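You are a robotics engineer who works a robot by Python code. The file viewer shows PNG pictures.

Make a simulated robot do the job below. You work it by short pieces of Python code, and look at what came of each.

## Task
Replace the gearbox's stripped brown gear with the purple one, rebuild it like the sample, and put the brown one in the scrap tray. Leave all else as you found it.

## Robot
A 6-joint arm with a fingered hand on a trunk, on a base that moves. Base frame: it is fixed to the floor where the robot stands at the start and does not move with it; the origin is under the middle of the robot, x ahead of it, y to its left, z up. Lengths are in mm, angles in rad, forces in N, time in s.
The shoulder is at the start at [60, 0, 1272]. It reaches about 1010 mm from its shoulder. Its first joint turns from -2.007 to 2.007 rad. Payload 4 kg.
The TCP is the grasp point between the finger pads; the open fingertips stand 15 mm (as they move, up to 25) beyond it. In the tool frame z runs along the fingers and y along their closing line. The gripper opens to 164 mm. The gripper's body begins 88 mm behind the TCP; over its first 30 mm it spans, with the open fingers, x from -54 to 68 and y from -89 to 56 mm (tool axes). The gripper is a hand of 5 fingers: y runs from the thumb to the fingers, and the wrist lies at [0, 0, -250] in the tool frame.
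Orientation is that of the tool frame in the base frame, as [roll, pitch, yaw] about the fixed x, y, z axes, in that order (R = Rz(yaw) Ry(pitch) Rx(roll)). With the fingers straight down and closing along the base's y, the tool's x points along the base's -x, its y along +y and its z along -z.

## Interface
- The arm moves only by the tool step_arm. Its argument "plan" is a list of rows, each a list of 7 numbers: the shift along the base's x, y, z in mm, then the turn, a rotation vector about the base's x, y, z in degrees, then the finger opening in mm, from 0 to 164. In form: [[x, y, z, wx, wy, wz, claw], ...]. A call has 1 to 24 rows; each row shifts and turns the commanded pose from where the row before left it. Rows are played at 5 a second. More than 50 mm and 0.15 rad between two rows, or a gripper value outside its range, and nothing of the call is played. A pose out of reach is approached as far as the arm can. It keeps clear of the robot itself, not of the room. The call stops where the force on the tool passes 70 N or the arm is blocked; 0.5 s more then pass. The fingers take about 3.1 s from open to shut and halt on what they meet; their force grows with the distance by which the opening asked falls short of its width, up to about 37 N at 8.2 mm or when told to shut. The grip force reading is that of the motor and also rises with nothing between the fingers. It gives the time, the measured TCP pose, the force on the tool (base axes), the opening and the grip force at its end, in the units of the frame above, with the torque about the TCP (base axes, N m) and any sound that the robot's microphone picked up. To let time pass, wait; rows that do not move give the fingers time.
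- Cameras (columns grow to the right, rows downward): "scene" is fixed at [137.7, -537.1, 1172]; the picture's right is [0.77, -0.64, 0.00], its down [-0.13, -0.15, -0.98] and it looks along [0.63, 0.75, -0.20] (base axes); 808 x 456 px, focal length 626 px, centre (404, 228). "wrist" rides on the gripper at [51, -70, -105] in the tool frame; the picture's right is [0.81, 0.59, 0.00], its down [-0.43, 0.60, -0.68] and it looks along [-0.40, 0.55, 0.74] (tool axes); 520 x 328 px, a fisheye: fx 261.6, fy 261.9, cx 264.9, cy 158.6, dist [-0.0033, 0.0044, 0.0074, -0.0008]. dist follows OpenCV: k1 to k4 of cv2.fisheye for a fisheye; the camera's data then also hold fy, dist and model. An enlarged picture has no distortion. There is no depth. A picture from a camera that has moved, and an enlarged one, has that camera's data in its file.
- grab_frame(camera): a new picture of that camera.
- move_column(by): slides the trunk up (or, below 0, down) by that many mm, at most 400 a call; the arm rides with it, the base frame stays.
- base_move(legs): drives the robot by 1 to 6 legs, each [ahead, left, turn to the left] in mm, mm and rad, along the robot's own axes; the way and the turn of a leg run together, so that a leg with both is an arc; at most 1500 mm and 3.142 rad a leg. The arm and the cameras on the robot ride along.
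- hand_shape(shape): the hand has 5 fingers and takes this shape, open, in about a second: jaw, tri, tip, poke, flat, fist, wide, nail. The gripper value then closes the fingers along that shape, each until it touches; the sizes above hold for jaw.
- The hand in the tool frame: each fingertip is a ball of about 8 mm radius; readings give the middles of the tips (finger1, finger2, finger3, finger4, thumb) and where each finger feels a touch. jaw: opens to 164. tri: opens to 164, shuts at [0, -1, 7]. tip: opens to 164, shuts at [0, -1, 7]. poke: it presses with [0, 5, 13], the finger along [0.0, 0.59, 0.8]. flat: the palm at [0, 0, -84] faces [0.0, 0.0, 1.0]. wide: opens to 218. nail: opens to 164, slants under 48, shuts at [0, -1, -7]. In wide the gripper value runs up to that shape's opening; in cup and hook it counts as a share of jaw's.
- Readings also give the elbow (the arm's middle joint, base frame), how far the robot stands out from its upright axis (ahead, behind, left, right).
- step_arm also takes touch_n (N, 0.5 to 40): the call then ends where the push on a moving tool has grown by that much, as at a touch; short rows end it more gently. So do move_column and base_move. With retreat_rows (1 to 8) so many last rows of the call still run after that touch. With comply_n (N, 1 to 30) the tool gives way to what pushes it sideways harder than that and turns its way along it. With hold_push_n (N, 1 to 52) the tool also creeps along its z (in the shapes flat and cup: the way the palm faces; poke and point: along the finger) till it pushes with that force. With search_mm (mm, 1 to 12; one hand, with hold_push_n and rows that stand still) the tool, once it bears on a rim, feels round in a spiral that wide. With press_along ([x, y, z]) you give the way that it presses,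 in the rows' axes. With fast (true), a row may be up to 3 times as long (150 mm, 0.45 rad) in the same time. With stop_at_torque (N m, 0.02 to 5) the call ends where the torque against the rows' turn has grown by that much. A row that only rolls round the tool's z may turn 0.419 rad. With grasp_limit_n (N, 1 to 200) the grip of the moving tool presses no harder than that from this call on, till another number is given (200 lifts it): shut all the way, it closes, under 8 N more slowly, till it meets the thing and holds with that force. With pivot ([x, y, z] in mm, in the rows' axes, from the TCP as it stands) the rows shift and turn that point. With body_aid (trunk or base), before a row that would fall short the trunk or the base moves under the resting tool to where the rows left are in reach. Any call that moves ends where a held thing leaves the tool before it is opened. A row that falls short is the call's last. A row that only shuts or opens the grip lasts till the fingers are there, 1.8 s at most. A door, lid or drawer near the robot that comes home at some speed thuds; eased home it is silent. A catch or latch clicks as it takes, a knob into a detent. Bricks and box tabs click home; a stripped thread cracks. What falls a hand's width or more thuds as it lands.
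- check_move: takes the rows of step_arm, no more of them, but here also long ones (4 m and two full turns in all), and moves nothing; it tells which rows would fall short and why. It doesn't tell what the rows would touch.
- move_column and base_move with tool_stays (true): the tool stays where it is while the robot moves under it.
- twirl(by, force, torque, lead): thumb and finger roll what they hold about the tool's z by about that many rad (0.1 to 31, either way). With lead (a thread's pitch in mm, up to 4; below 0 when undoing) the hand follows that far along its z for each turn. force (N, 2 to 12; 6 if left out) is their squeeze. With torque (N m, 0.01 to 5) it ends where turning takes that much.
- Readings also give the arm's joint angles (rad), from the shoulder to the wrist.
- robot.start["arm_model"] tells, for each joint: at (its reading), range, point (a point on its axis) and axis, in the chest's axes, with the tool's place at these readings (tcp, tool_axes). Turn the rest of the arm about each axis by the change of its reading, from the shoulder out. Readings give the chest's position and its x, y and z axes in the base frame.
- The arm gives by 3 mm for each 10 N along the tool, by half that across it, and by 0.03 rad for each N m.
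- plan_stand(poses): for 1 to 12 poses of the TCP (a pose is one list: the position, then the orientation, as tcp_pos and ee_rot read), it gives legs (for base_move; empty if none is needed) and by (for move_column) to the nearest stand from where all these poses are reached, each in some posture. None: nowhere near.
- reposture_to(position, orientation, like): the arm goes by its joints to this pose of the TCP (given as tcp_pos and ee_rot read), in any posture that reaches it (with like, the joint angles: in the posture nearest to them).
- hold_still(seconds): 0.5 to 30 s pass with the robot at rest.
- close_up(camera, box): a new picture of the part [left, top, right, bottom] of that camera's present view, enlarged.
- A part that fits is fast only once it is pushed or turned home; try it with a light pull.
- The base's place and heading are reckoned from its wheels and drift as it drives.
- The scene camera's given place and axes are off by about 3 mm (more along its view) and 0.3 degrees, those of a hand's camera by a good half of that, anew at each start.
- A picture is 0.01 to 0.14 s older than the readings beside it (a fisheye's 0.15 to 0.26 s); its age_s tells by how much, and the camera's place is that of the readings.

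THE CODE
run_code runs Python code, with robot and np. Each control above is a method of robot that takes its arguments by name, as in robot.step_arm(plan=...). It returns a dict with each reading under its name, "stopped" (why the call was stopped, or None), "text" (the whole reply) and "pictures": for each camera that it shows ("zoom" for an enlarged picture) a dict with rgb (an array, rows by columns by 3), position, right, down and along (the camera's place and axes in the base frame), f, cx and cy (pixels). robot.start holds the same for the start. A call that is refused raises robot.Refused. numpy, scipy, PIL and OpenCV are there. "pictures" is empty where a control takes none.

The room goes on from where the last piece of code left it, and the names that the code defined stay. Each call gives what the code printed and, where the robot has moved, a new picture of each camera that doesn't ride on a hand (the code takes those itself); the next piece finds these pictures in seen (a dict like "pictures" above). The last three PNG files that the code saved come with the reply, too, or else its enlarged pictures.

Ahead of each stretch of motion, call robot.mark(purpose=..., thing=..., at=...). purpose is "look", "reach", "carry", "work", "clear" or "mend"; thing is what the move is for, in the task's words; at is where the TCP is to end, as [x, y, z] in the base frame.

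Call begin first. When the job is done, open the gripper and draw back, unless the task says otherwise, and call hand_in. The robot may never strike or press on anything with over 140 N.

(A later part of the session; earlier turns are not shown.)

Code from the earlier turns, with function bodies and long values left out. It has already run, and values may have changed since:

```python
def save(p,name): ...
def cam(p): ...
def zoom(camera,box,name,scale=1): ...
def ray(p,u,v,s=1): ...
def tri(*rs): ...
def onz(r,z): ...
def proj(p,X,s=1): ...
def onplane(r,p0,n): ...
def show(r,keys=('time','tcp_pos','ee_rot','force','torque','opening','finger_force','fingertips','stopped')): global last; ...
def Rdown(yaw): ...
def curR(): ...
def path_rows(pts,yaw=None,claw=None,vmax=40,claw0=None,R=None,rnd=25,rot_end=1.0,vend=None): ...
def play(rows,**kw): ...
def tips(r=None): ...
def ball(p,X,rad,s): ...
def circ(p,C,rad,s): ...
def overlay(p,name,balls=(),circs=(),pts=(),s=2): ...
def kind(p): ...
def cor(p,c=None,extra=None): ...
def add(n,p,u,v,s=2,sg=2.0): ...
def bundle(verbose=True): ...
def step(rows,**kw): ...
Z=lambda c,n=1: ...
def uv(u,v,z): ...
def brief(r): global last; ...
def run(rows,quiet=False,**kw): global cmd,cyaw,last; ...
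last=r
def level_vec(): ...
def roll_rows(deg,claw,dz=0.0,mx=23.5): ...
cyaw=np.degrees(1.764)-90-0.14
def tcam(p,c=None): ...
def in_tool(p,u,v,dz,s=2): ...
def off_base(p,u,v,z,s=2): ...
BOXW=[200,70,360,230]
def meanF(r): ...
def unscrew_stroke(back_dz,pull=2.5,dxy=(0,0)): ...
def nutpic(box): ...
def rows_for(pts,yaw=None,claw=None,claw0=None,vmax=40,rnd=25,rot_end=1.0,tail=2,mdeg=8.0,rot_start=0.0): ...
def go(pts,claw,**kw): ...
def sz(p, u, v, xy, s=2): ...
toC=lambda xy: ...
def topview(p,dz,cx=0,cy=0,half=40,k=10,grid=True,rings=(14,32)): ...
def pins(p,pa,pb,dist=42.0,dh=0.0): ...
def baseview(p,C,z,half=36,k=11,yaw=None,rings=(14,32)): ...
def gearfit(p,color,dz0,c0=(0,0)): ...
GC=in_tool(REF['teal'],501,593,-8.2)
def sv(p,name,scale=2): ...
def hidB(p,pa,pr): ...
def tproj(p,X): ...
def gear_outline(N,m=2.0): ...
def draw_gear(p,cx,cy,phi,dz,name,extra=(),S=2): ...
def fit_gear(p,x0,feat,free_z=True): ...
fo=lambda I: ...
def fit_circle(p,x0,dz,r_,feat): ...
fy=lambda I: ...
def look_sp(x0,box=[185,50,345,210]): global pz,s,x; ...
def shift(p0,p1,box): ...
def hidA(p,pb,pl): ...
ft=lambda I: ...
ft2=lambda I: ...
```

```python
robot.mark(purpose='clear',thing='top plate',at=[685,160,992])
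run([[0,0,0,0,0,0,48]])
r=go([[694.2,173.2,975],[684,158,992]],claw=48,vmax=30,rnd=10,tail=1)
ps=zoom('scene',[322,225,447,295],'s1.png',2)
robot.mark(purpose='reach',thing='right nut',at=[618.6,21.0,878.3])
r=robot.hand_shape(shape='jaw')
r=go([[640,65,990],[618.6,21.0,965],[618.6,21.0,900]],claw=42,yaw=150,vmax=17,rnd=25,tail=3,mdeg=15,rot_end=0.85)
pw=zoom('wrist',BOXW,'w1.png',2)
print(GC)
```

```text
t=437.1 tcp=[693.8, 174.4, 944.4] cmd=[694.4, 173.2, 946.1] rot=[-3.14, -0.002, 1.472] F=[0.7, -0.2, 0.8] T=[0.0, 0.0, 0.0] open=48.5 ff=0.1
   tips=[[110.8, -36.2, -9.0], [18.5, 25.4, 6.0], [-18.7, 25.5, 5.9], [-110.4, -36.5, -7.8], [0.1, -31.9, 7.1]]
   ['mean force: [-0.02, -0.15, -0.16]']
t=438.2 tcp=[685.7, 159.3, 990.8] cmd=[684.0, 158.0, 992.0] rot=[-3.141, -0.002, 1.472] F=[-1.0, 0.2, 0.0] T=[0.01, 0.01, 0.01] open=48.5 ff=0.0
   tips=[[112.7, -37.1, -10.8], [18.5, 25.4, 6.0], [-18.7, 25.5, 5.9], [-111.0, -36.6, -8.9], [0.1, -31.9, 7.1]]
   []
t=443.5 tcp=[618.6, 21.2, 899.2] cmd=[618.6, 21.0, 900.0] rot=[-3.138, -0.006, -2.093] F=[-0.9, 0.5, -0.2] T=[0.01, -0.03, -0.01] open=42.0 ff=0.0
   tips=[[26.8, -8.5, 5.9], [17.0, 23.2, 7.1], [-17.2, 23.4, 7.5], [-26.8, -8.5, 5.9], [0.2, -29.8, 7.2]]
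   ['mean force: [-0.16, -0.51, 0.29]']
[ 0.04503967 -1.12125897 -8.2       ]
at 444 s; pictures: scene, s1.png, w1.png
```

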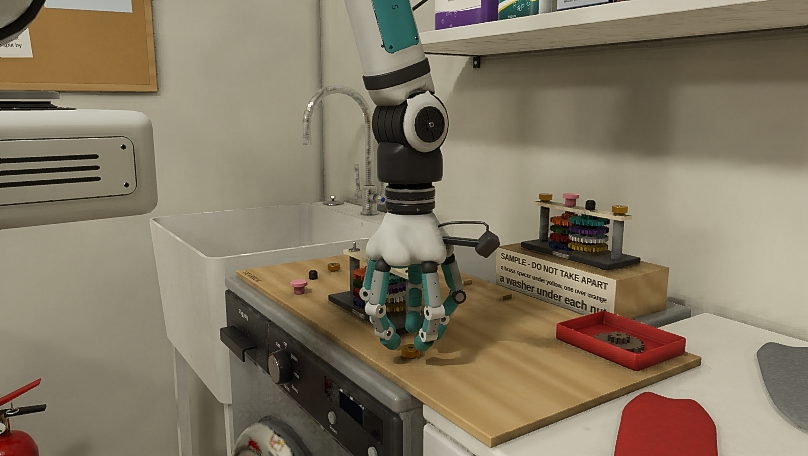

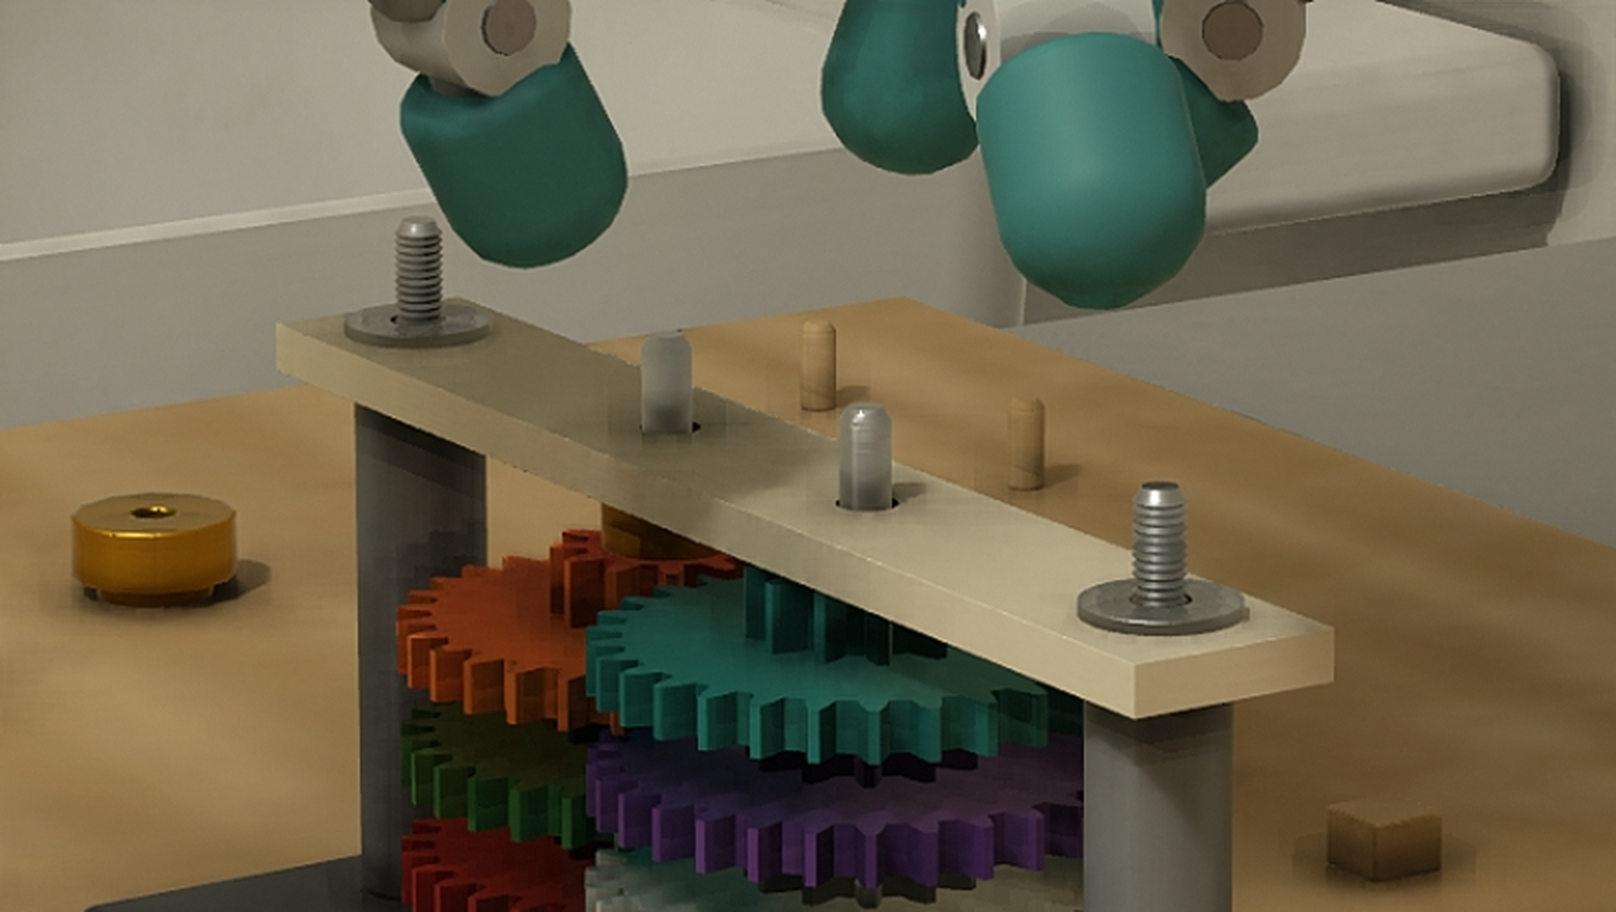

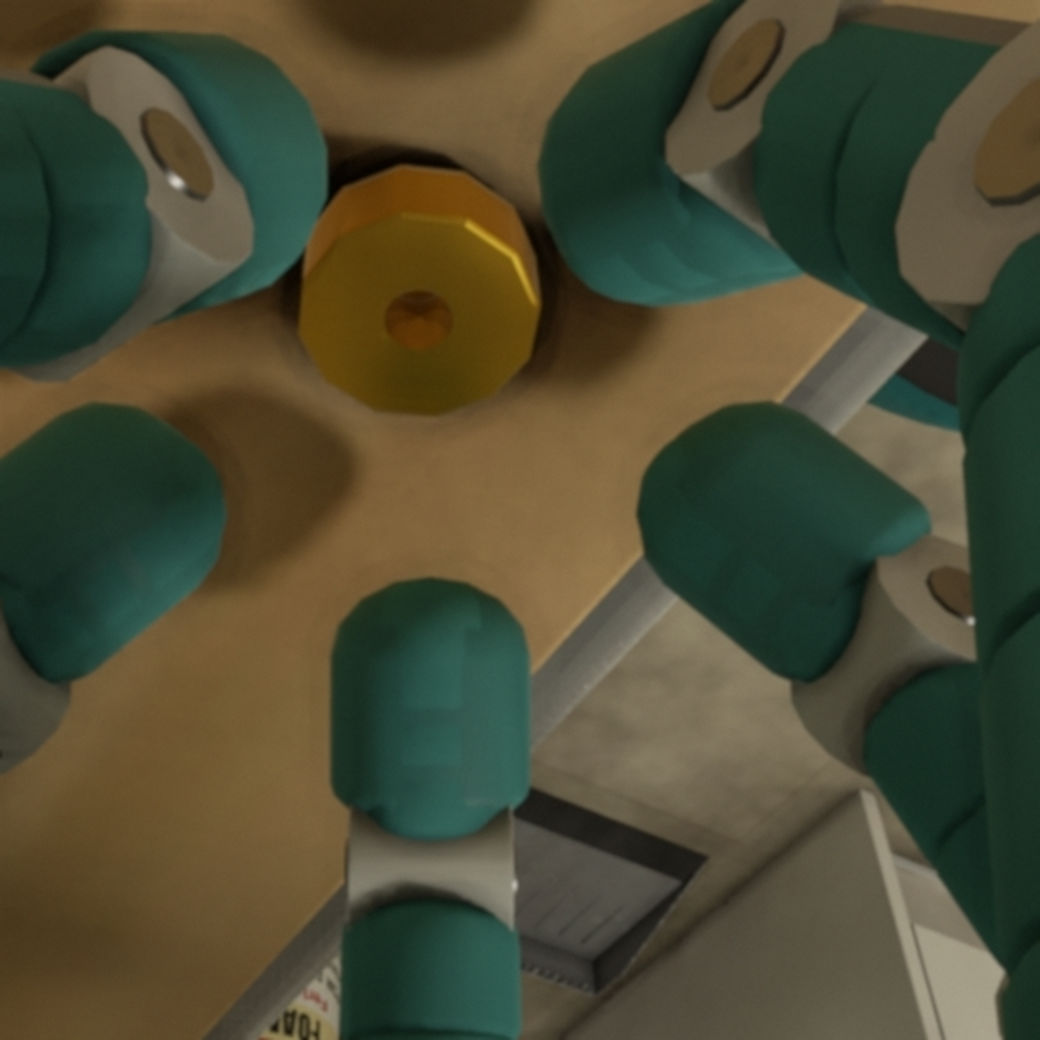

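```python
for d in (24.5,25.3,26.2):
    X=in_tool(pw,419,320,d); w=np.linalg.norm(in_tool(pw,299,315,d)-in_tool(pw,540,310,d)); print(d,X.round(2),(Rdown(cyaw)@X)[:2].round(2),round(w,2))
pn=zoom('scene',[385,325,437,365],'b.png',2)
print(last['text'])
```

```text
24.5 [-0.76 -1.3  24.5 ] [1.5  0.01] 23.51
25.3 [-1.07 -0.87 25.3 ] [1.29 0.49] 23.65
26.2 [-1.41 -0.39 26.2 ] [1.05 1.02] 23.81
time: 443.5
tcp_pos: [618.6, 21.2, 899.2]
ee_rot: [-3.138, -0.006, -2.093]
force: [-0.9, 0.5, -0.2]
mean force: [-0.16, -0.51, 0.29]
torque: [0.01, -0.03, -0.01]
opening: 42.0
finger_force: 0.0
shape: jaw
fingertips: [[26.8, -8.5, 5.9], [17.0, 23.2, 7.1], [-17.2, 23.4, 7.5], [-26.8, -8.5, 5.9], [0.2, -29.8, 7.2]]
joint angles: [0.093, 0.684, 0.0, 2.133, -0.019, 0.321, -2.697]
elbow: [450.6, 40.2, 1518.3]
joints allow a turn about the tool's z of: [5.76, -0.175]
trunk travel left (down, up): [-800.0, 190.0]
robot x, y, heading: [136.7, 60.8, 0.004]
stands out: [546.0, 350.0, 316.0, 315.0]
chest position: [141.6, 62.2, 1271.5]
chest axes: [[1.0, -0.0006, -0.0015], [0.0006, 1.0, -0.0007], [0.0015, 0.0007, 1.0]]
at 444 s; pictures: b.png
```

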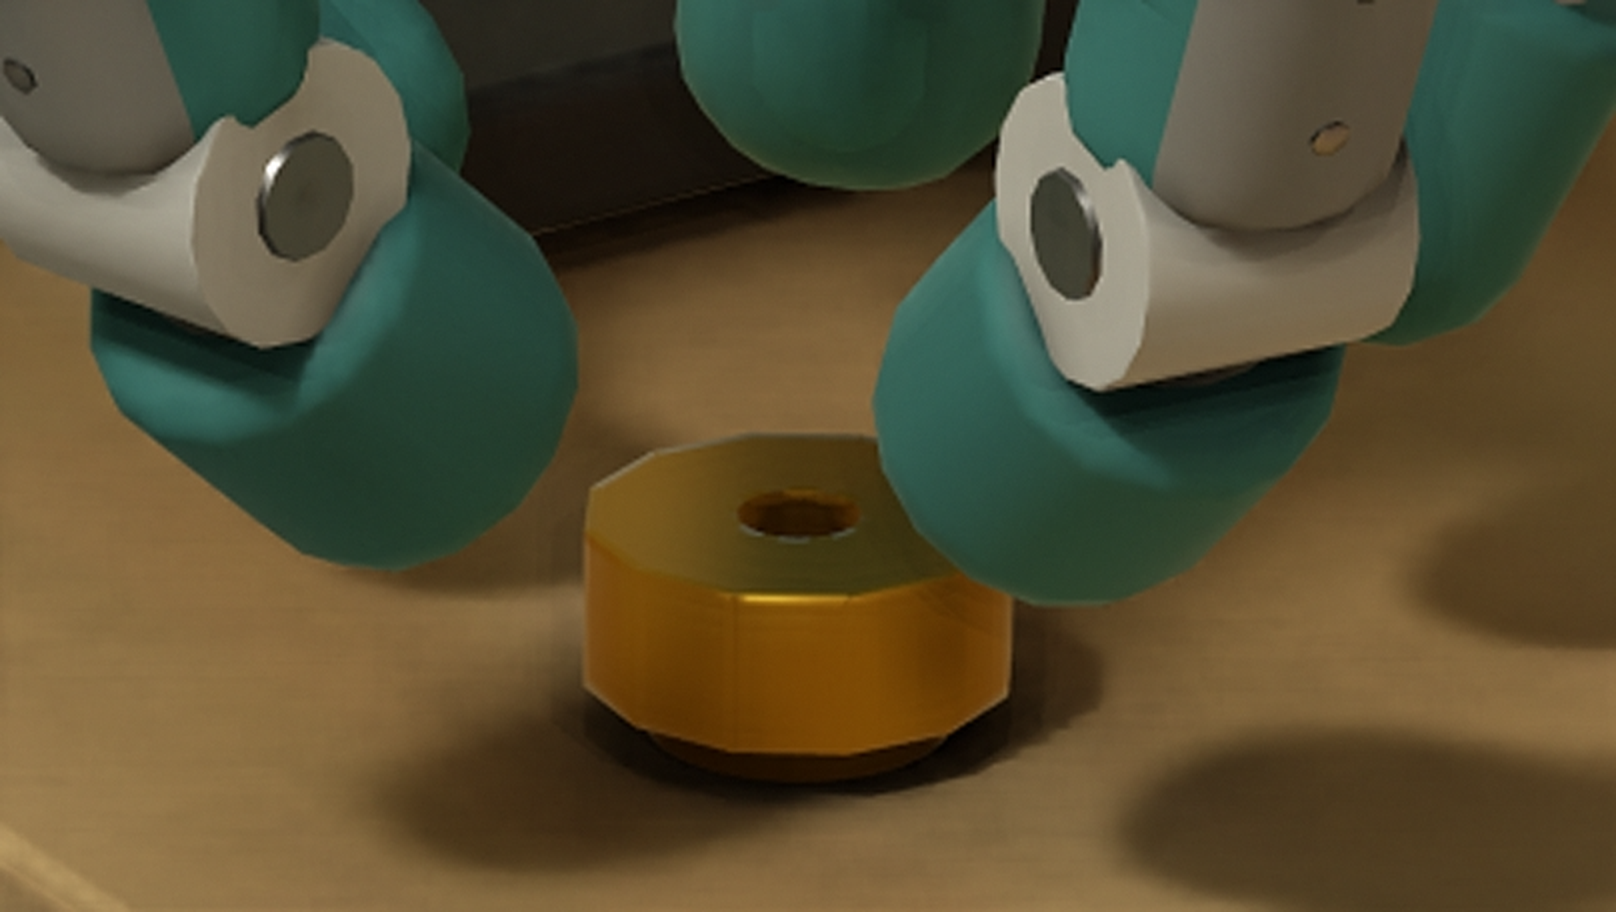

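```python
r=go([[619.7,21.4,890],[619.7,21.4,879.2]],claw=40,vmax=9,rnd=4,tail=1)
r=run(Z(0,3),grasp_limit_n=10)
pw=zoom('wrist',BOXW,'w0.png',2)
if 18<r['opening']<28:
    robot.mark(purpose='carry',thing='right nut',at=[684.6,96.3,965.5])
    r=go([[622,24,965],[650,56,990],[685.2,95.8,990],[685.2,95.8,979]],claw=0,yaw=163,vmax=28,rnd=20,tail=3)
    pw=zoom('wrist',BOXW,'w1.png',2)
    BR=[380,240,445,277]
    ps=zoom('scene',BR,'s1.png',2)
```

```text
t=444.6 tcp=[619.5, 22.4, 878.0] cmd=[619.7, 21.4, 879.2] rot=[-3.138, -0.006, -2.093] F=[-0.1, -0.4, 0.5] T=[-0.02, 0.03, 0.0] open=40.9 ff=0.1
   tips=[[26.8, -8.5, 5.9], [17.0, 23.2, 7.1], [-17.2, 23.4, 7.5], [-26.1, -9.6, 6.2], [0.2, -27.9, 6.8]]
   []
t=446.4 tcp=[619.7, 22.3, 877.6] cmd=[619.7, 21.4, 879.2] rot=[-3.138, -0.006, -2.093] F=[0.8, -0.6, -0.5] T=[-0.01, -0.03, 0.01] open=18.6 ff=10.3
   tips=[[16.2, -4.5, 6.2], [11.0, 14.0, 6.3], [-10.0, 14.0, 7.2], [-15.6, -6.0, 5.9], [0.0, -15.8, 6.6]]
   ['mean force: [-0.06, 0.14, 0.43]', 'touch: [[9.7, -3.9, 5.9], [5.9, 9.4, 5.9], [-7.4, 9.0, 7.1], [-12.2, -3.3, 5.8], [0.9, -11.0, 5.4]]']
t=449.1 tcp=[685.5, 96.8, 979.6] cmd=[685.2, 95.8, 979.0] rot=[3.141, 0.001, -1.862] F=[0.6, -0.5, -1.5] T=[-0.04, 0.0, 0.01] open=18.6 ff=10.3
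   tips=[[14.9, -5.6, 6.4], [10.5, 13.1, 5.8], [-10.0, 14.0, 7.2], [-15.6, -6.0, 5.9], [0.0, -15.8, 6.6]]
   ['mean force: [-0.19, -0.03, -0.28]', 'touch: [[9.6, -3.5, 6.0], [5.7, 11.4, 5.3], [-7.4, 9.5, 6.8], [-11.7, -2.0, 6.4], [1.2, -11.1, 5.8]]']
at 449 s; pictures: scene, w0.png, w1.png, s1.png
```

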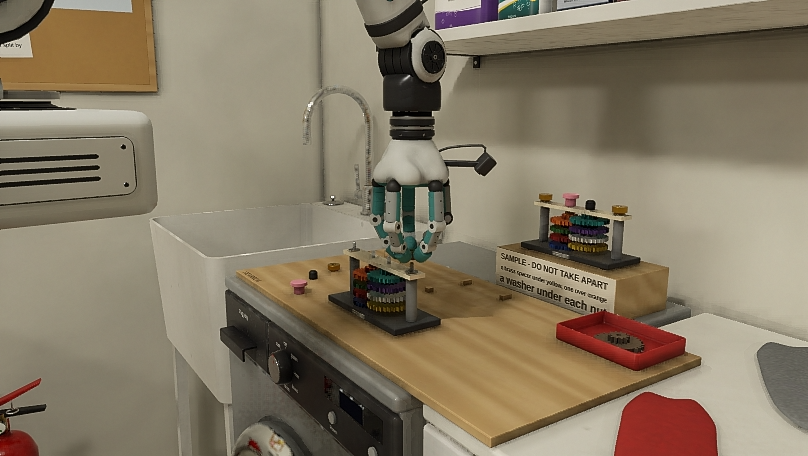

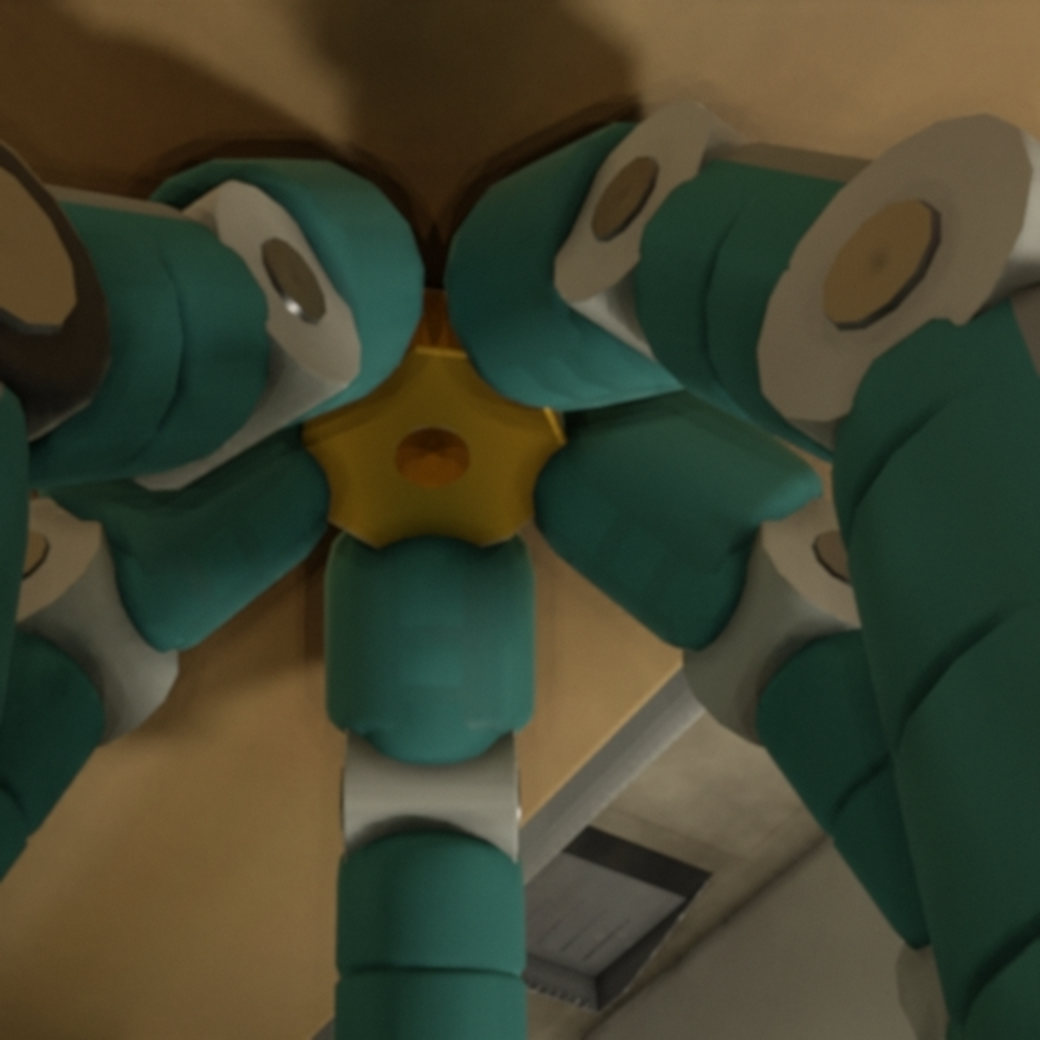

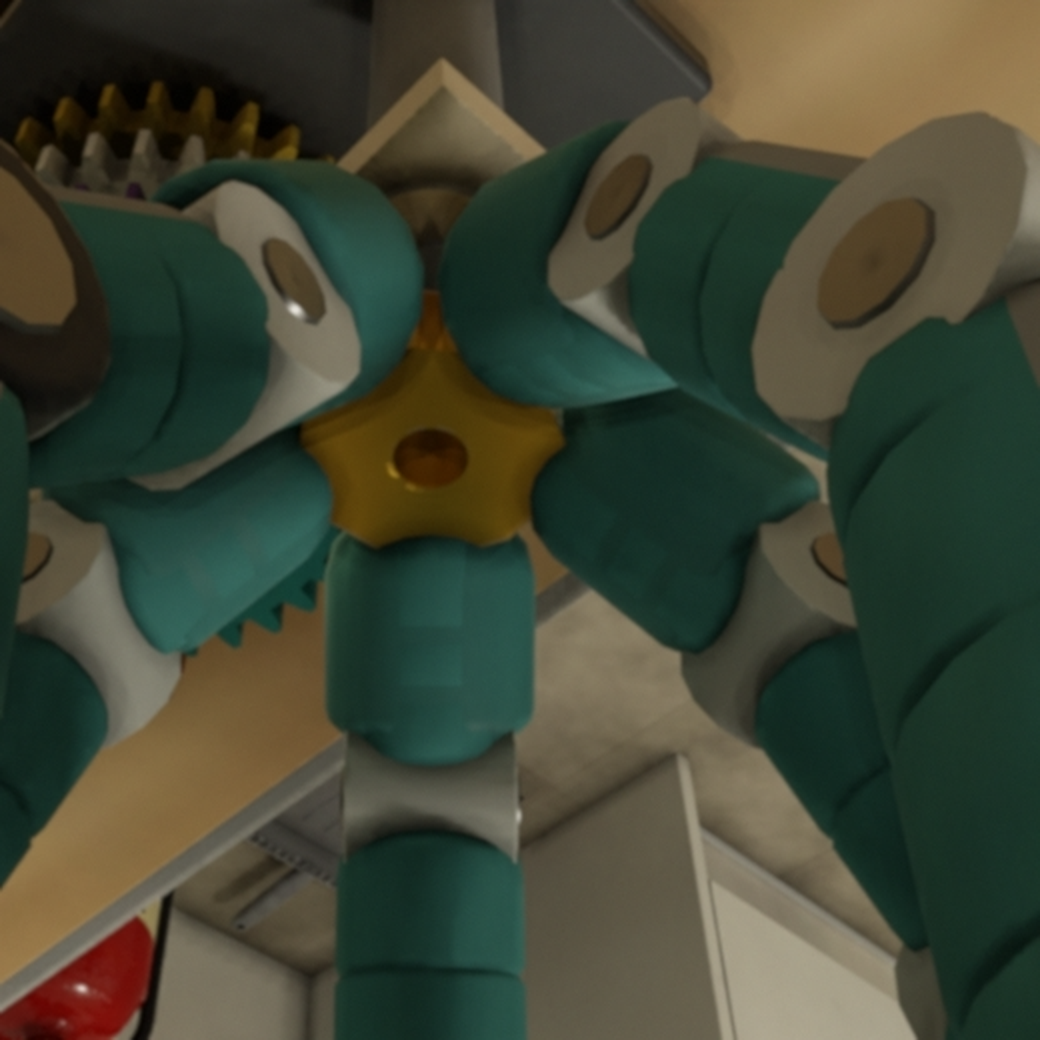

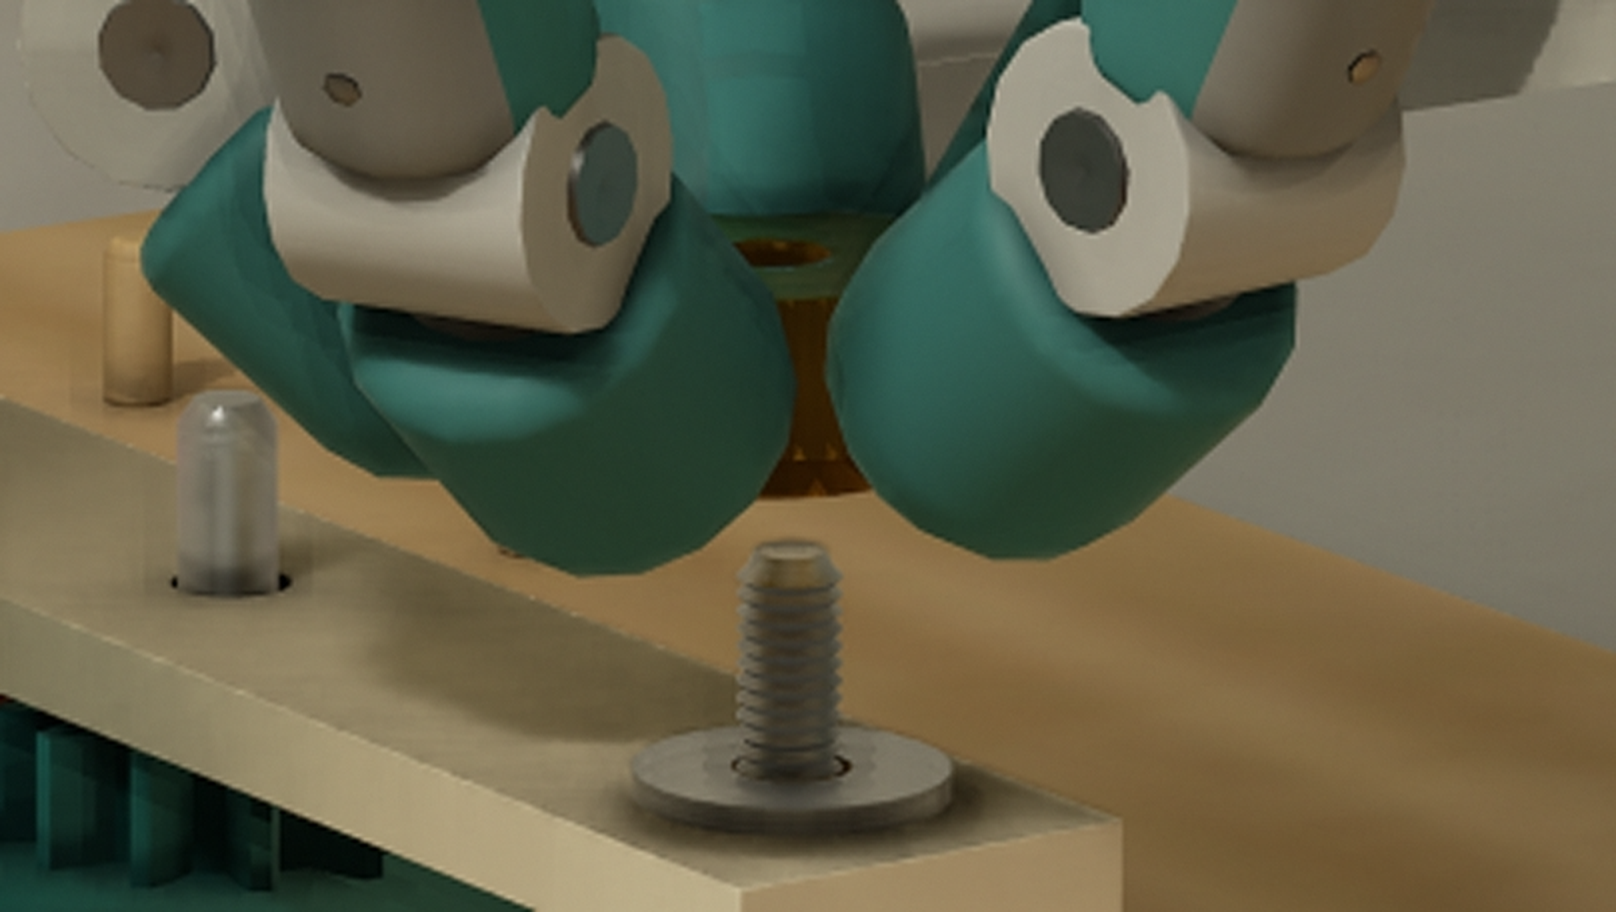

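```python
rows=[[0.15,-0.5,-1.2,0,0,0,0]]*2+[[0,0,-1.5,0,0,0,0]]*4+[[0,0,-1.0,0,0,0,0]]*6+Z(0,2)
r=run(rows,touch_n=3)
ps=zoom('scene',BR,'s1.png',2)
pw=zoom('wrist',BOXW,'w1.png',2)
```

```text
t=452.3 tcp=[684.0, 94.3, 965.1] cmd=[685.5, 94.8, 965.1] rot=[3.141, 0.001, -1.862] F=[-1.7, -0.2, 1.2] T=[-0.03, 0.04, 0.0] open=18.7 ff=9.5
   tips=[[14.9, -5.6, 6.4], [10.5, 13.1, 5.8], [-10.0, 14.0, 7.2], [-16.3, -4.4, 6.5], [0.0, -15.8, 6.6]]
   ['touch: [[10.2, -4.3, 6.7], [5.5, 10.3, 5.8], [-6.6, 10.1, 7.4], [-11.7, -2.2, 6.0], [1.2, -10.8, 5.8]]', "stopped in row 13: the force on the tool changed by as much as was asked; the commanded pose now lies on the row's line, as far along as the tool got"]
at 452 s; pictures: scene, s1.png, w1.png
```

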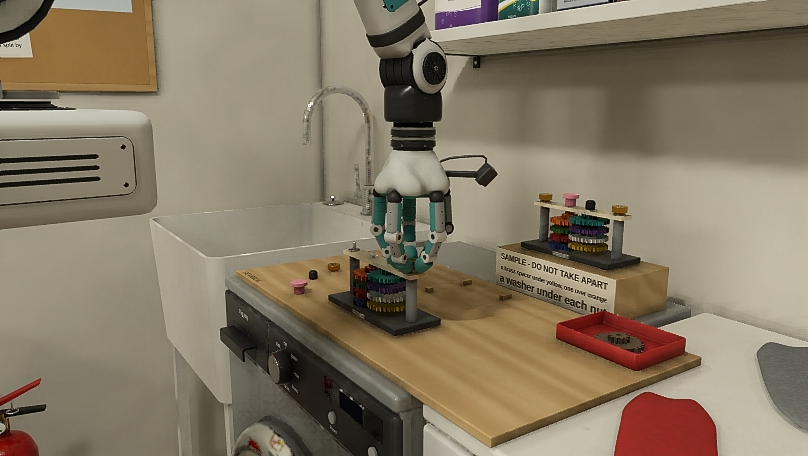

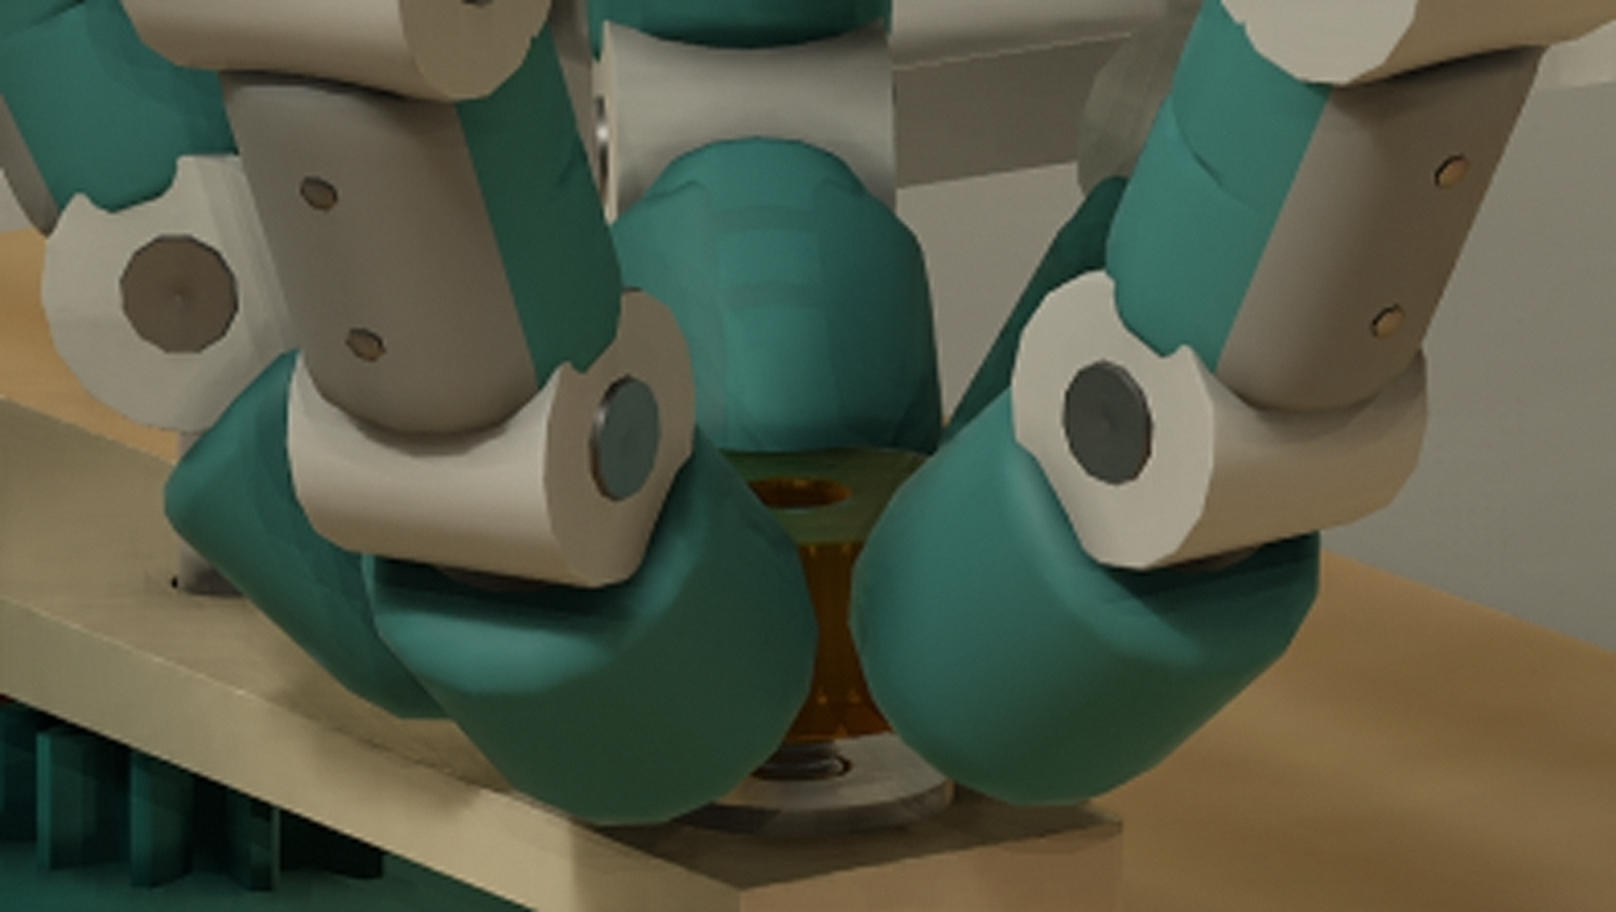

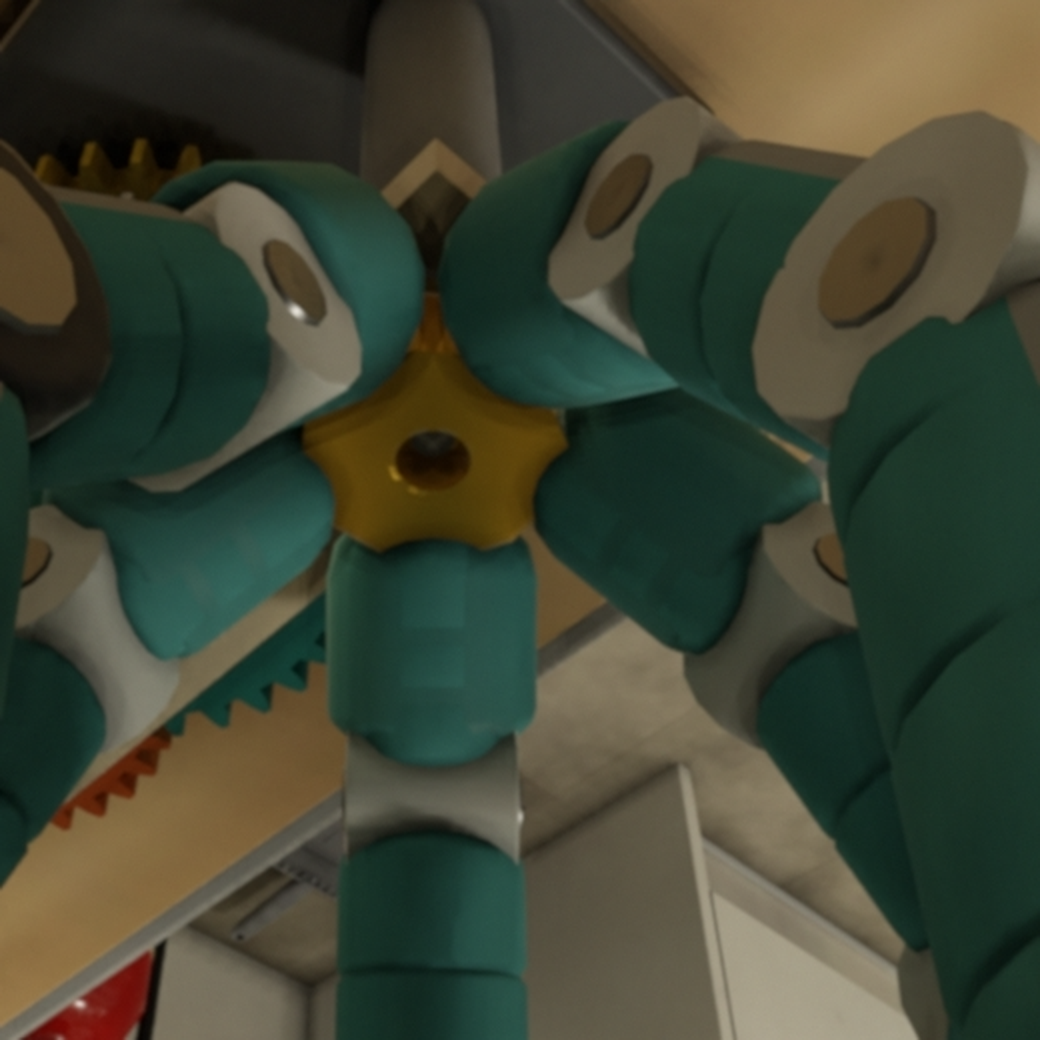

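```python
robot.mark(purpose='work',thing='right nut',at=[684.9,94.8,961.8])
run([[-0.6,0,-0.3,0,0,0,0]])
r=run(roll_rows(-288,0,-0.8)+Z(0,2),stop_at_torque=0.15)
print(cyaw)
ps=zoom('scene',BR,'s1.png',2)
```

```text
t=452.6 tcp=[684.0, 94.2, 964.9] cmd=[684.9, 94.8, 964.8] rot=[3.141, 0.001, -1.862] F=[0.3, 1.6, 2.6] T=[0.02, 0.02, 0.01] open=18.7 ff=9.5
   tips=[[14.9, -5.6, 6.4], [10.5, 13.1, 5.8], [-10.0, 14.0, 7.2], [-17.3, -4.7, 6.1], [0.0, -15.8, 6.6]]
   ['touch: [[9.5, -4.1, 5.6], [5.7, 11.4, 5.8], [-6.9, 9.9, 7.4], [-12.2, -1.6, 6.2], [0.8, -11.5, 5.6]]']
t=455.9 tcp=[684.9, 95.4, 963.7] cmd=[684.9, 94.8, 964.0] rot=[-3.14, 0.001, -0.607] F=[0.6, 1.9, 3.4] T=[0.02, 0.01, 0.01] open=18.6 ff=9.7
   tips=[[14.9, -5.6, 6.4], [10.5, 13.1, 5.8], [-10.1, 13.5, 5.5], [-16.5, -5.9, 5.1], [0.0, -15.8, 6.6]]
   ['mean force: [0.17, 2.46, 2.24]', 'touch: [[9.5, -5.1, 6.4], [6.0, 10.3, 6.3], [-7.0, 8.6, 6.2], [-11.9, -3.2, 6.4], [1.2, -11.1, 6.3]]']
-125.00000000000006
at 456 s; pictures: scene, s1.png
```

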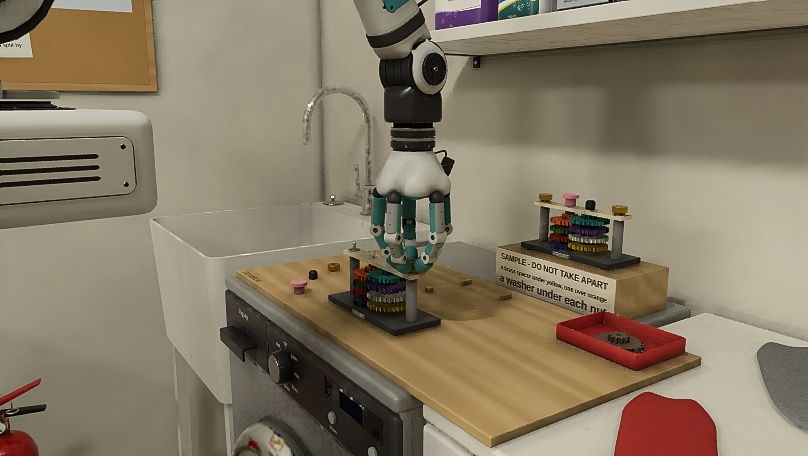

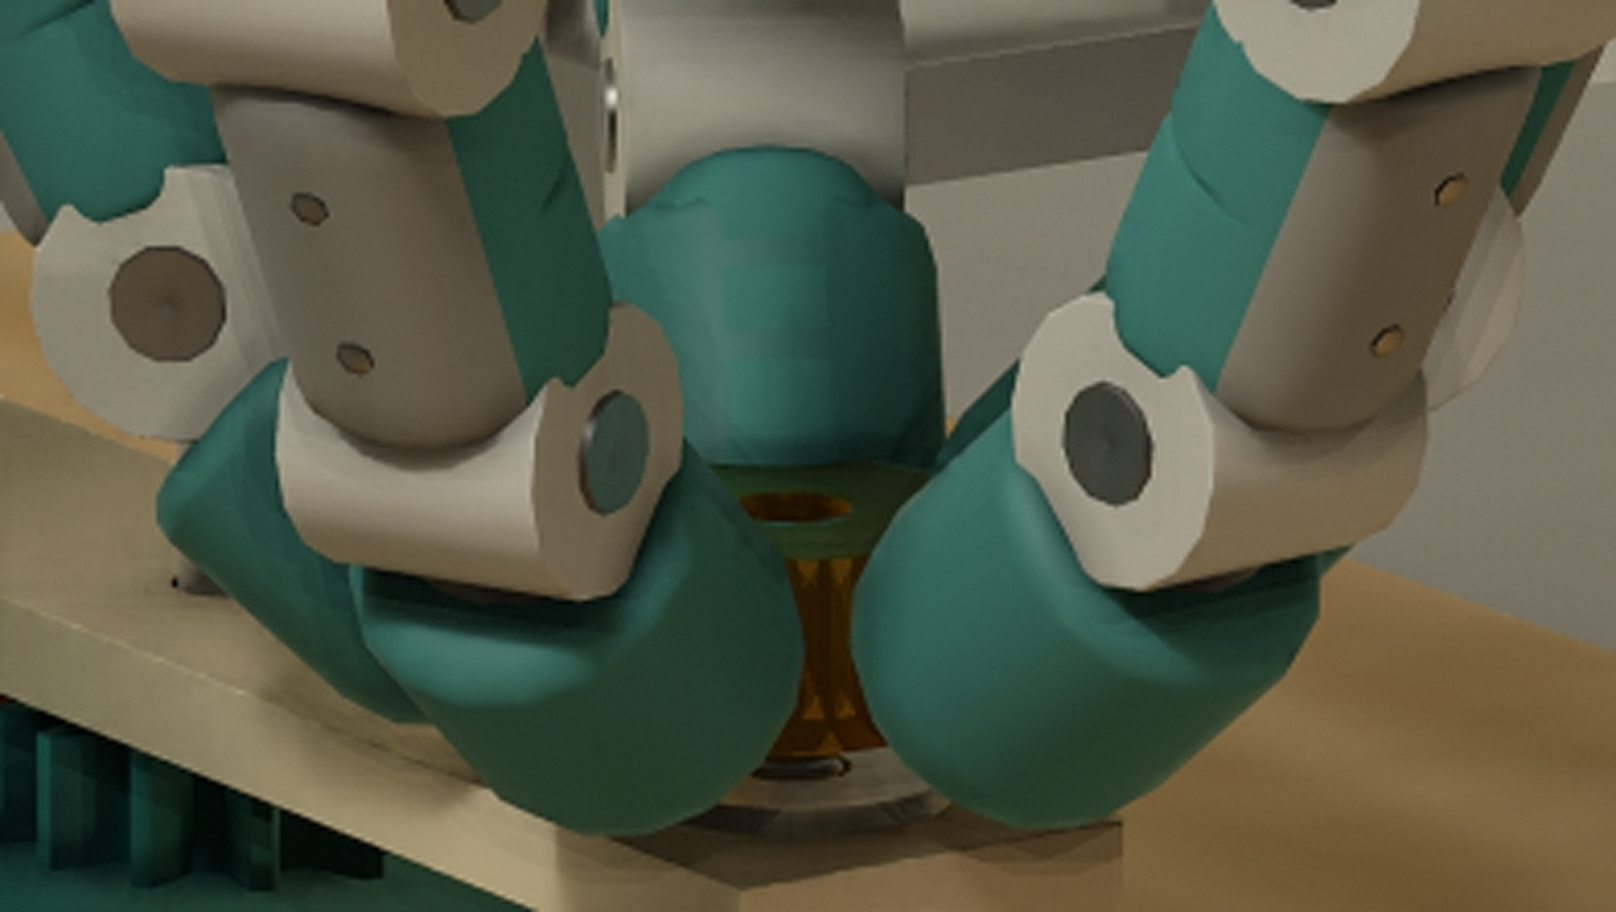

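```python
def stroke(top,deg,dz,shift=(0,0,0),tq=0.15,lim=10):
    run([[*shift,0,0,0,33]]+roll_rows(top-cyaw,33),quiet=True)
    run(Z(0,2),grasp_limit_n=lim)
    r=run(roll_rows(deg,0,dz)+Z(0,2),stop_at_torque=tq)
    print('  yaw',round(cyaw,1)); return r
r=stroke(163,-320,-0.85,shift=(0,0.7,0.3))
zoom('scene',BR,'s1.png',2)
if not r['stopped']:
    r=stroke(163,-320,-0.85)
    zoom('scene',BR,'s2.png',2)
```

```text
t=460.2 tcp=[683.7, 96.6, 963.9] cmd=[684.9, 95.5, 964.3] rot=[-3.139, 0.003, -1.859] F=[-0.6, -1.2, -0.4] T=[-0.03, 0.01, 0.02] open=33.4 ff=0.1
   tips=[[24.8, -7.5, 6.9], [14.8, 20.0, 7.0], [-13.6, 19.9, 5.5], [-22.8, -8.0, 7.1], [0.4, -24.9, 6.2]]
   []
t=461.6 tcp=[684.4, 96.1, 962.8] cmd=[684.9, 95.5, 964.3] rot=[3.142, 0.001, -1.864] F=[-0.5, -0.4, -0.2] T=[-0.02, -0.02, 0.0] open=18.8 ff=7.0
   tips=[[16.4, -5.9, 6.0], [9.8, 14.2, 6.8], [-9.8, 12.8, 6.5], [-15.5, -4.6, 6.3], [0.1, -17.3, 5.9]]
   ['mean force: [-0.01, -0.22, 0.24]', 'touch: [[12.2, -3.6, 6.0], [7.0, 8.4, 6.7], [-6.2, 10.2, 6.5], [-10.4, -4.3, 5.9], [-1.0, -10.7, 6.6]]']
t=465.2 tcp=[683.7, 95.1, 961.5] cmd=[684.9, 95.5, 963.4] rot=[3.14, 0.002, -1.167] F=[-0.9, 0.6, 0.1] T=[-0.03, 0.02, 0.0] open=20.4 ff=7.1
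   tips=[[17.5, -4.9, 5.4], [9.8, 14.2, 6.8], [-10.0, 13.8, 6.1], [-15.5, -4.6, 6.3], [0.1, -17.3, 5.9]]
   ['mean force: [-0.74, 0.16, 0.31]', 'touch: [[11.8, -2.6, 6.1], [6.9, 9.2, 7.3], [-6.1, 9.9, 5.8], [-9.5, -4.4, 6.0], [-1.3, -11.0, 5.8]]']
  yaw -157.0
t=469.6 tcp=[683.8, 96.8, 962.3] cmd=[684.9, 95.5, 963.4] rot=[3.14, 0.0, -1.865] F=[0.2, -0.6, 0.0] T=[0.02, 0.03, -0.01] open=32.8 ff=0.0
   tips=[[22.9, -7.9, 7.0], [13.6, 20.1, 6.9], [-14.6, 20.7, 7.5], [-22.8, -8.2, 7.1], [-0.4, -23.8, 5.4]]
   []
t=470.9 tcp=[684.1, 96.9, 962.1] cmd=[684.9, 95.5, 963.4] rot=[3.138, -0.002, -1.865] F=[0.0, -0.4, 0.3] T=[0.01, -0.02, 0.0] open=18.8 ff=9.9
   tips=[[15.9, -5.7, 6.4], [8.8, 13.1, 6.8], [-9.0, 14.0, 6.8], [-16.0, -5.3, 6.5], [0.3, -16.6, 6.0]]
   ['mean force: [-0.09, -0.41, 0.56]', 'touch: [[11.8, -1.9, 5.9], [7.1, 7.8, 7.3], [-6.4, 8.9, 7.2], [-10.1, -3.6, 7.1], [-0.7, -12.1, 6.7]]']
t=474.5 tcp=[684.1, 95.9, 960.9] cmd=[684.9, 95.5, 962.6] rot=[3.137, 0.0, -1.17] F=[-2.5, -2.7, 0.2] T=[0.0, 0.0, -0.01] open=18.4 ff=9.6
   tips=[[16.2, -4.5, 6.0], [8.8, 13.1, 6.8], [-9.8, 13.8, 6.5], [-16.0, -5.3, 6.5], [0.3, -16.6, 6.0]]
   ['mean force: [-1.3, -1.69, 0.45]', 'touch: [[11.9, -2.2, 6.4], [6.7, 9.0, 8.1], [-7.0, 10.5, 6.9], [-11.4, -4.3, 6.3], [-1.2, -11.1, 6.3]]']
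  yaw -157.0
at 474 s; pictures: scene, s1.png, s2.png
```

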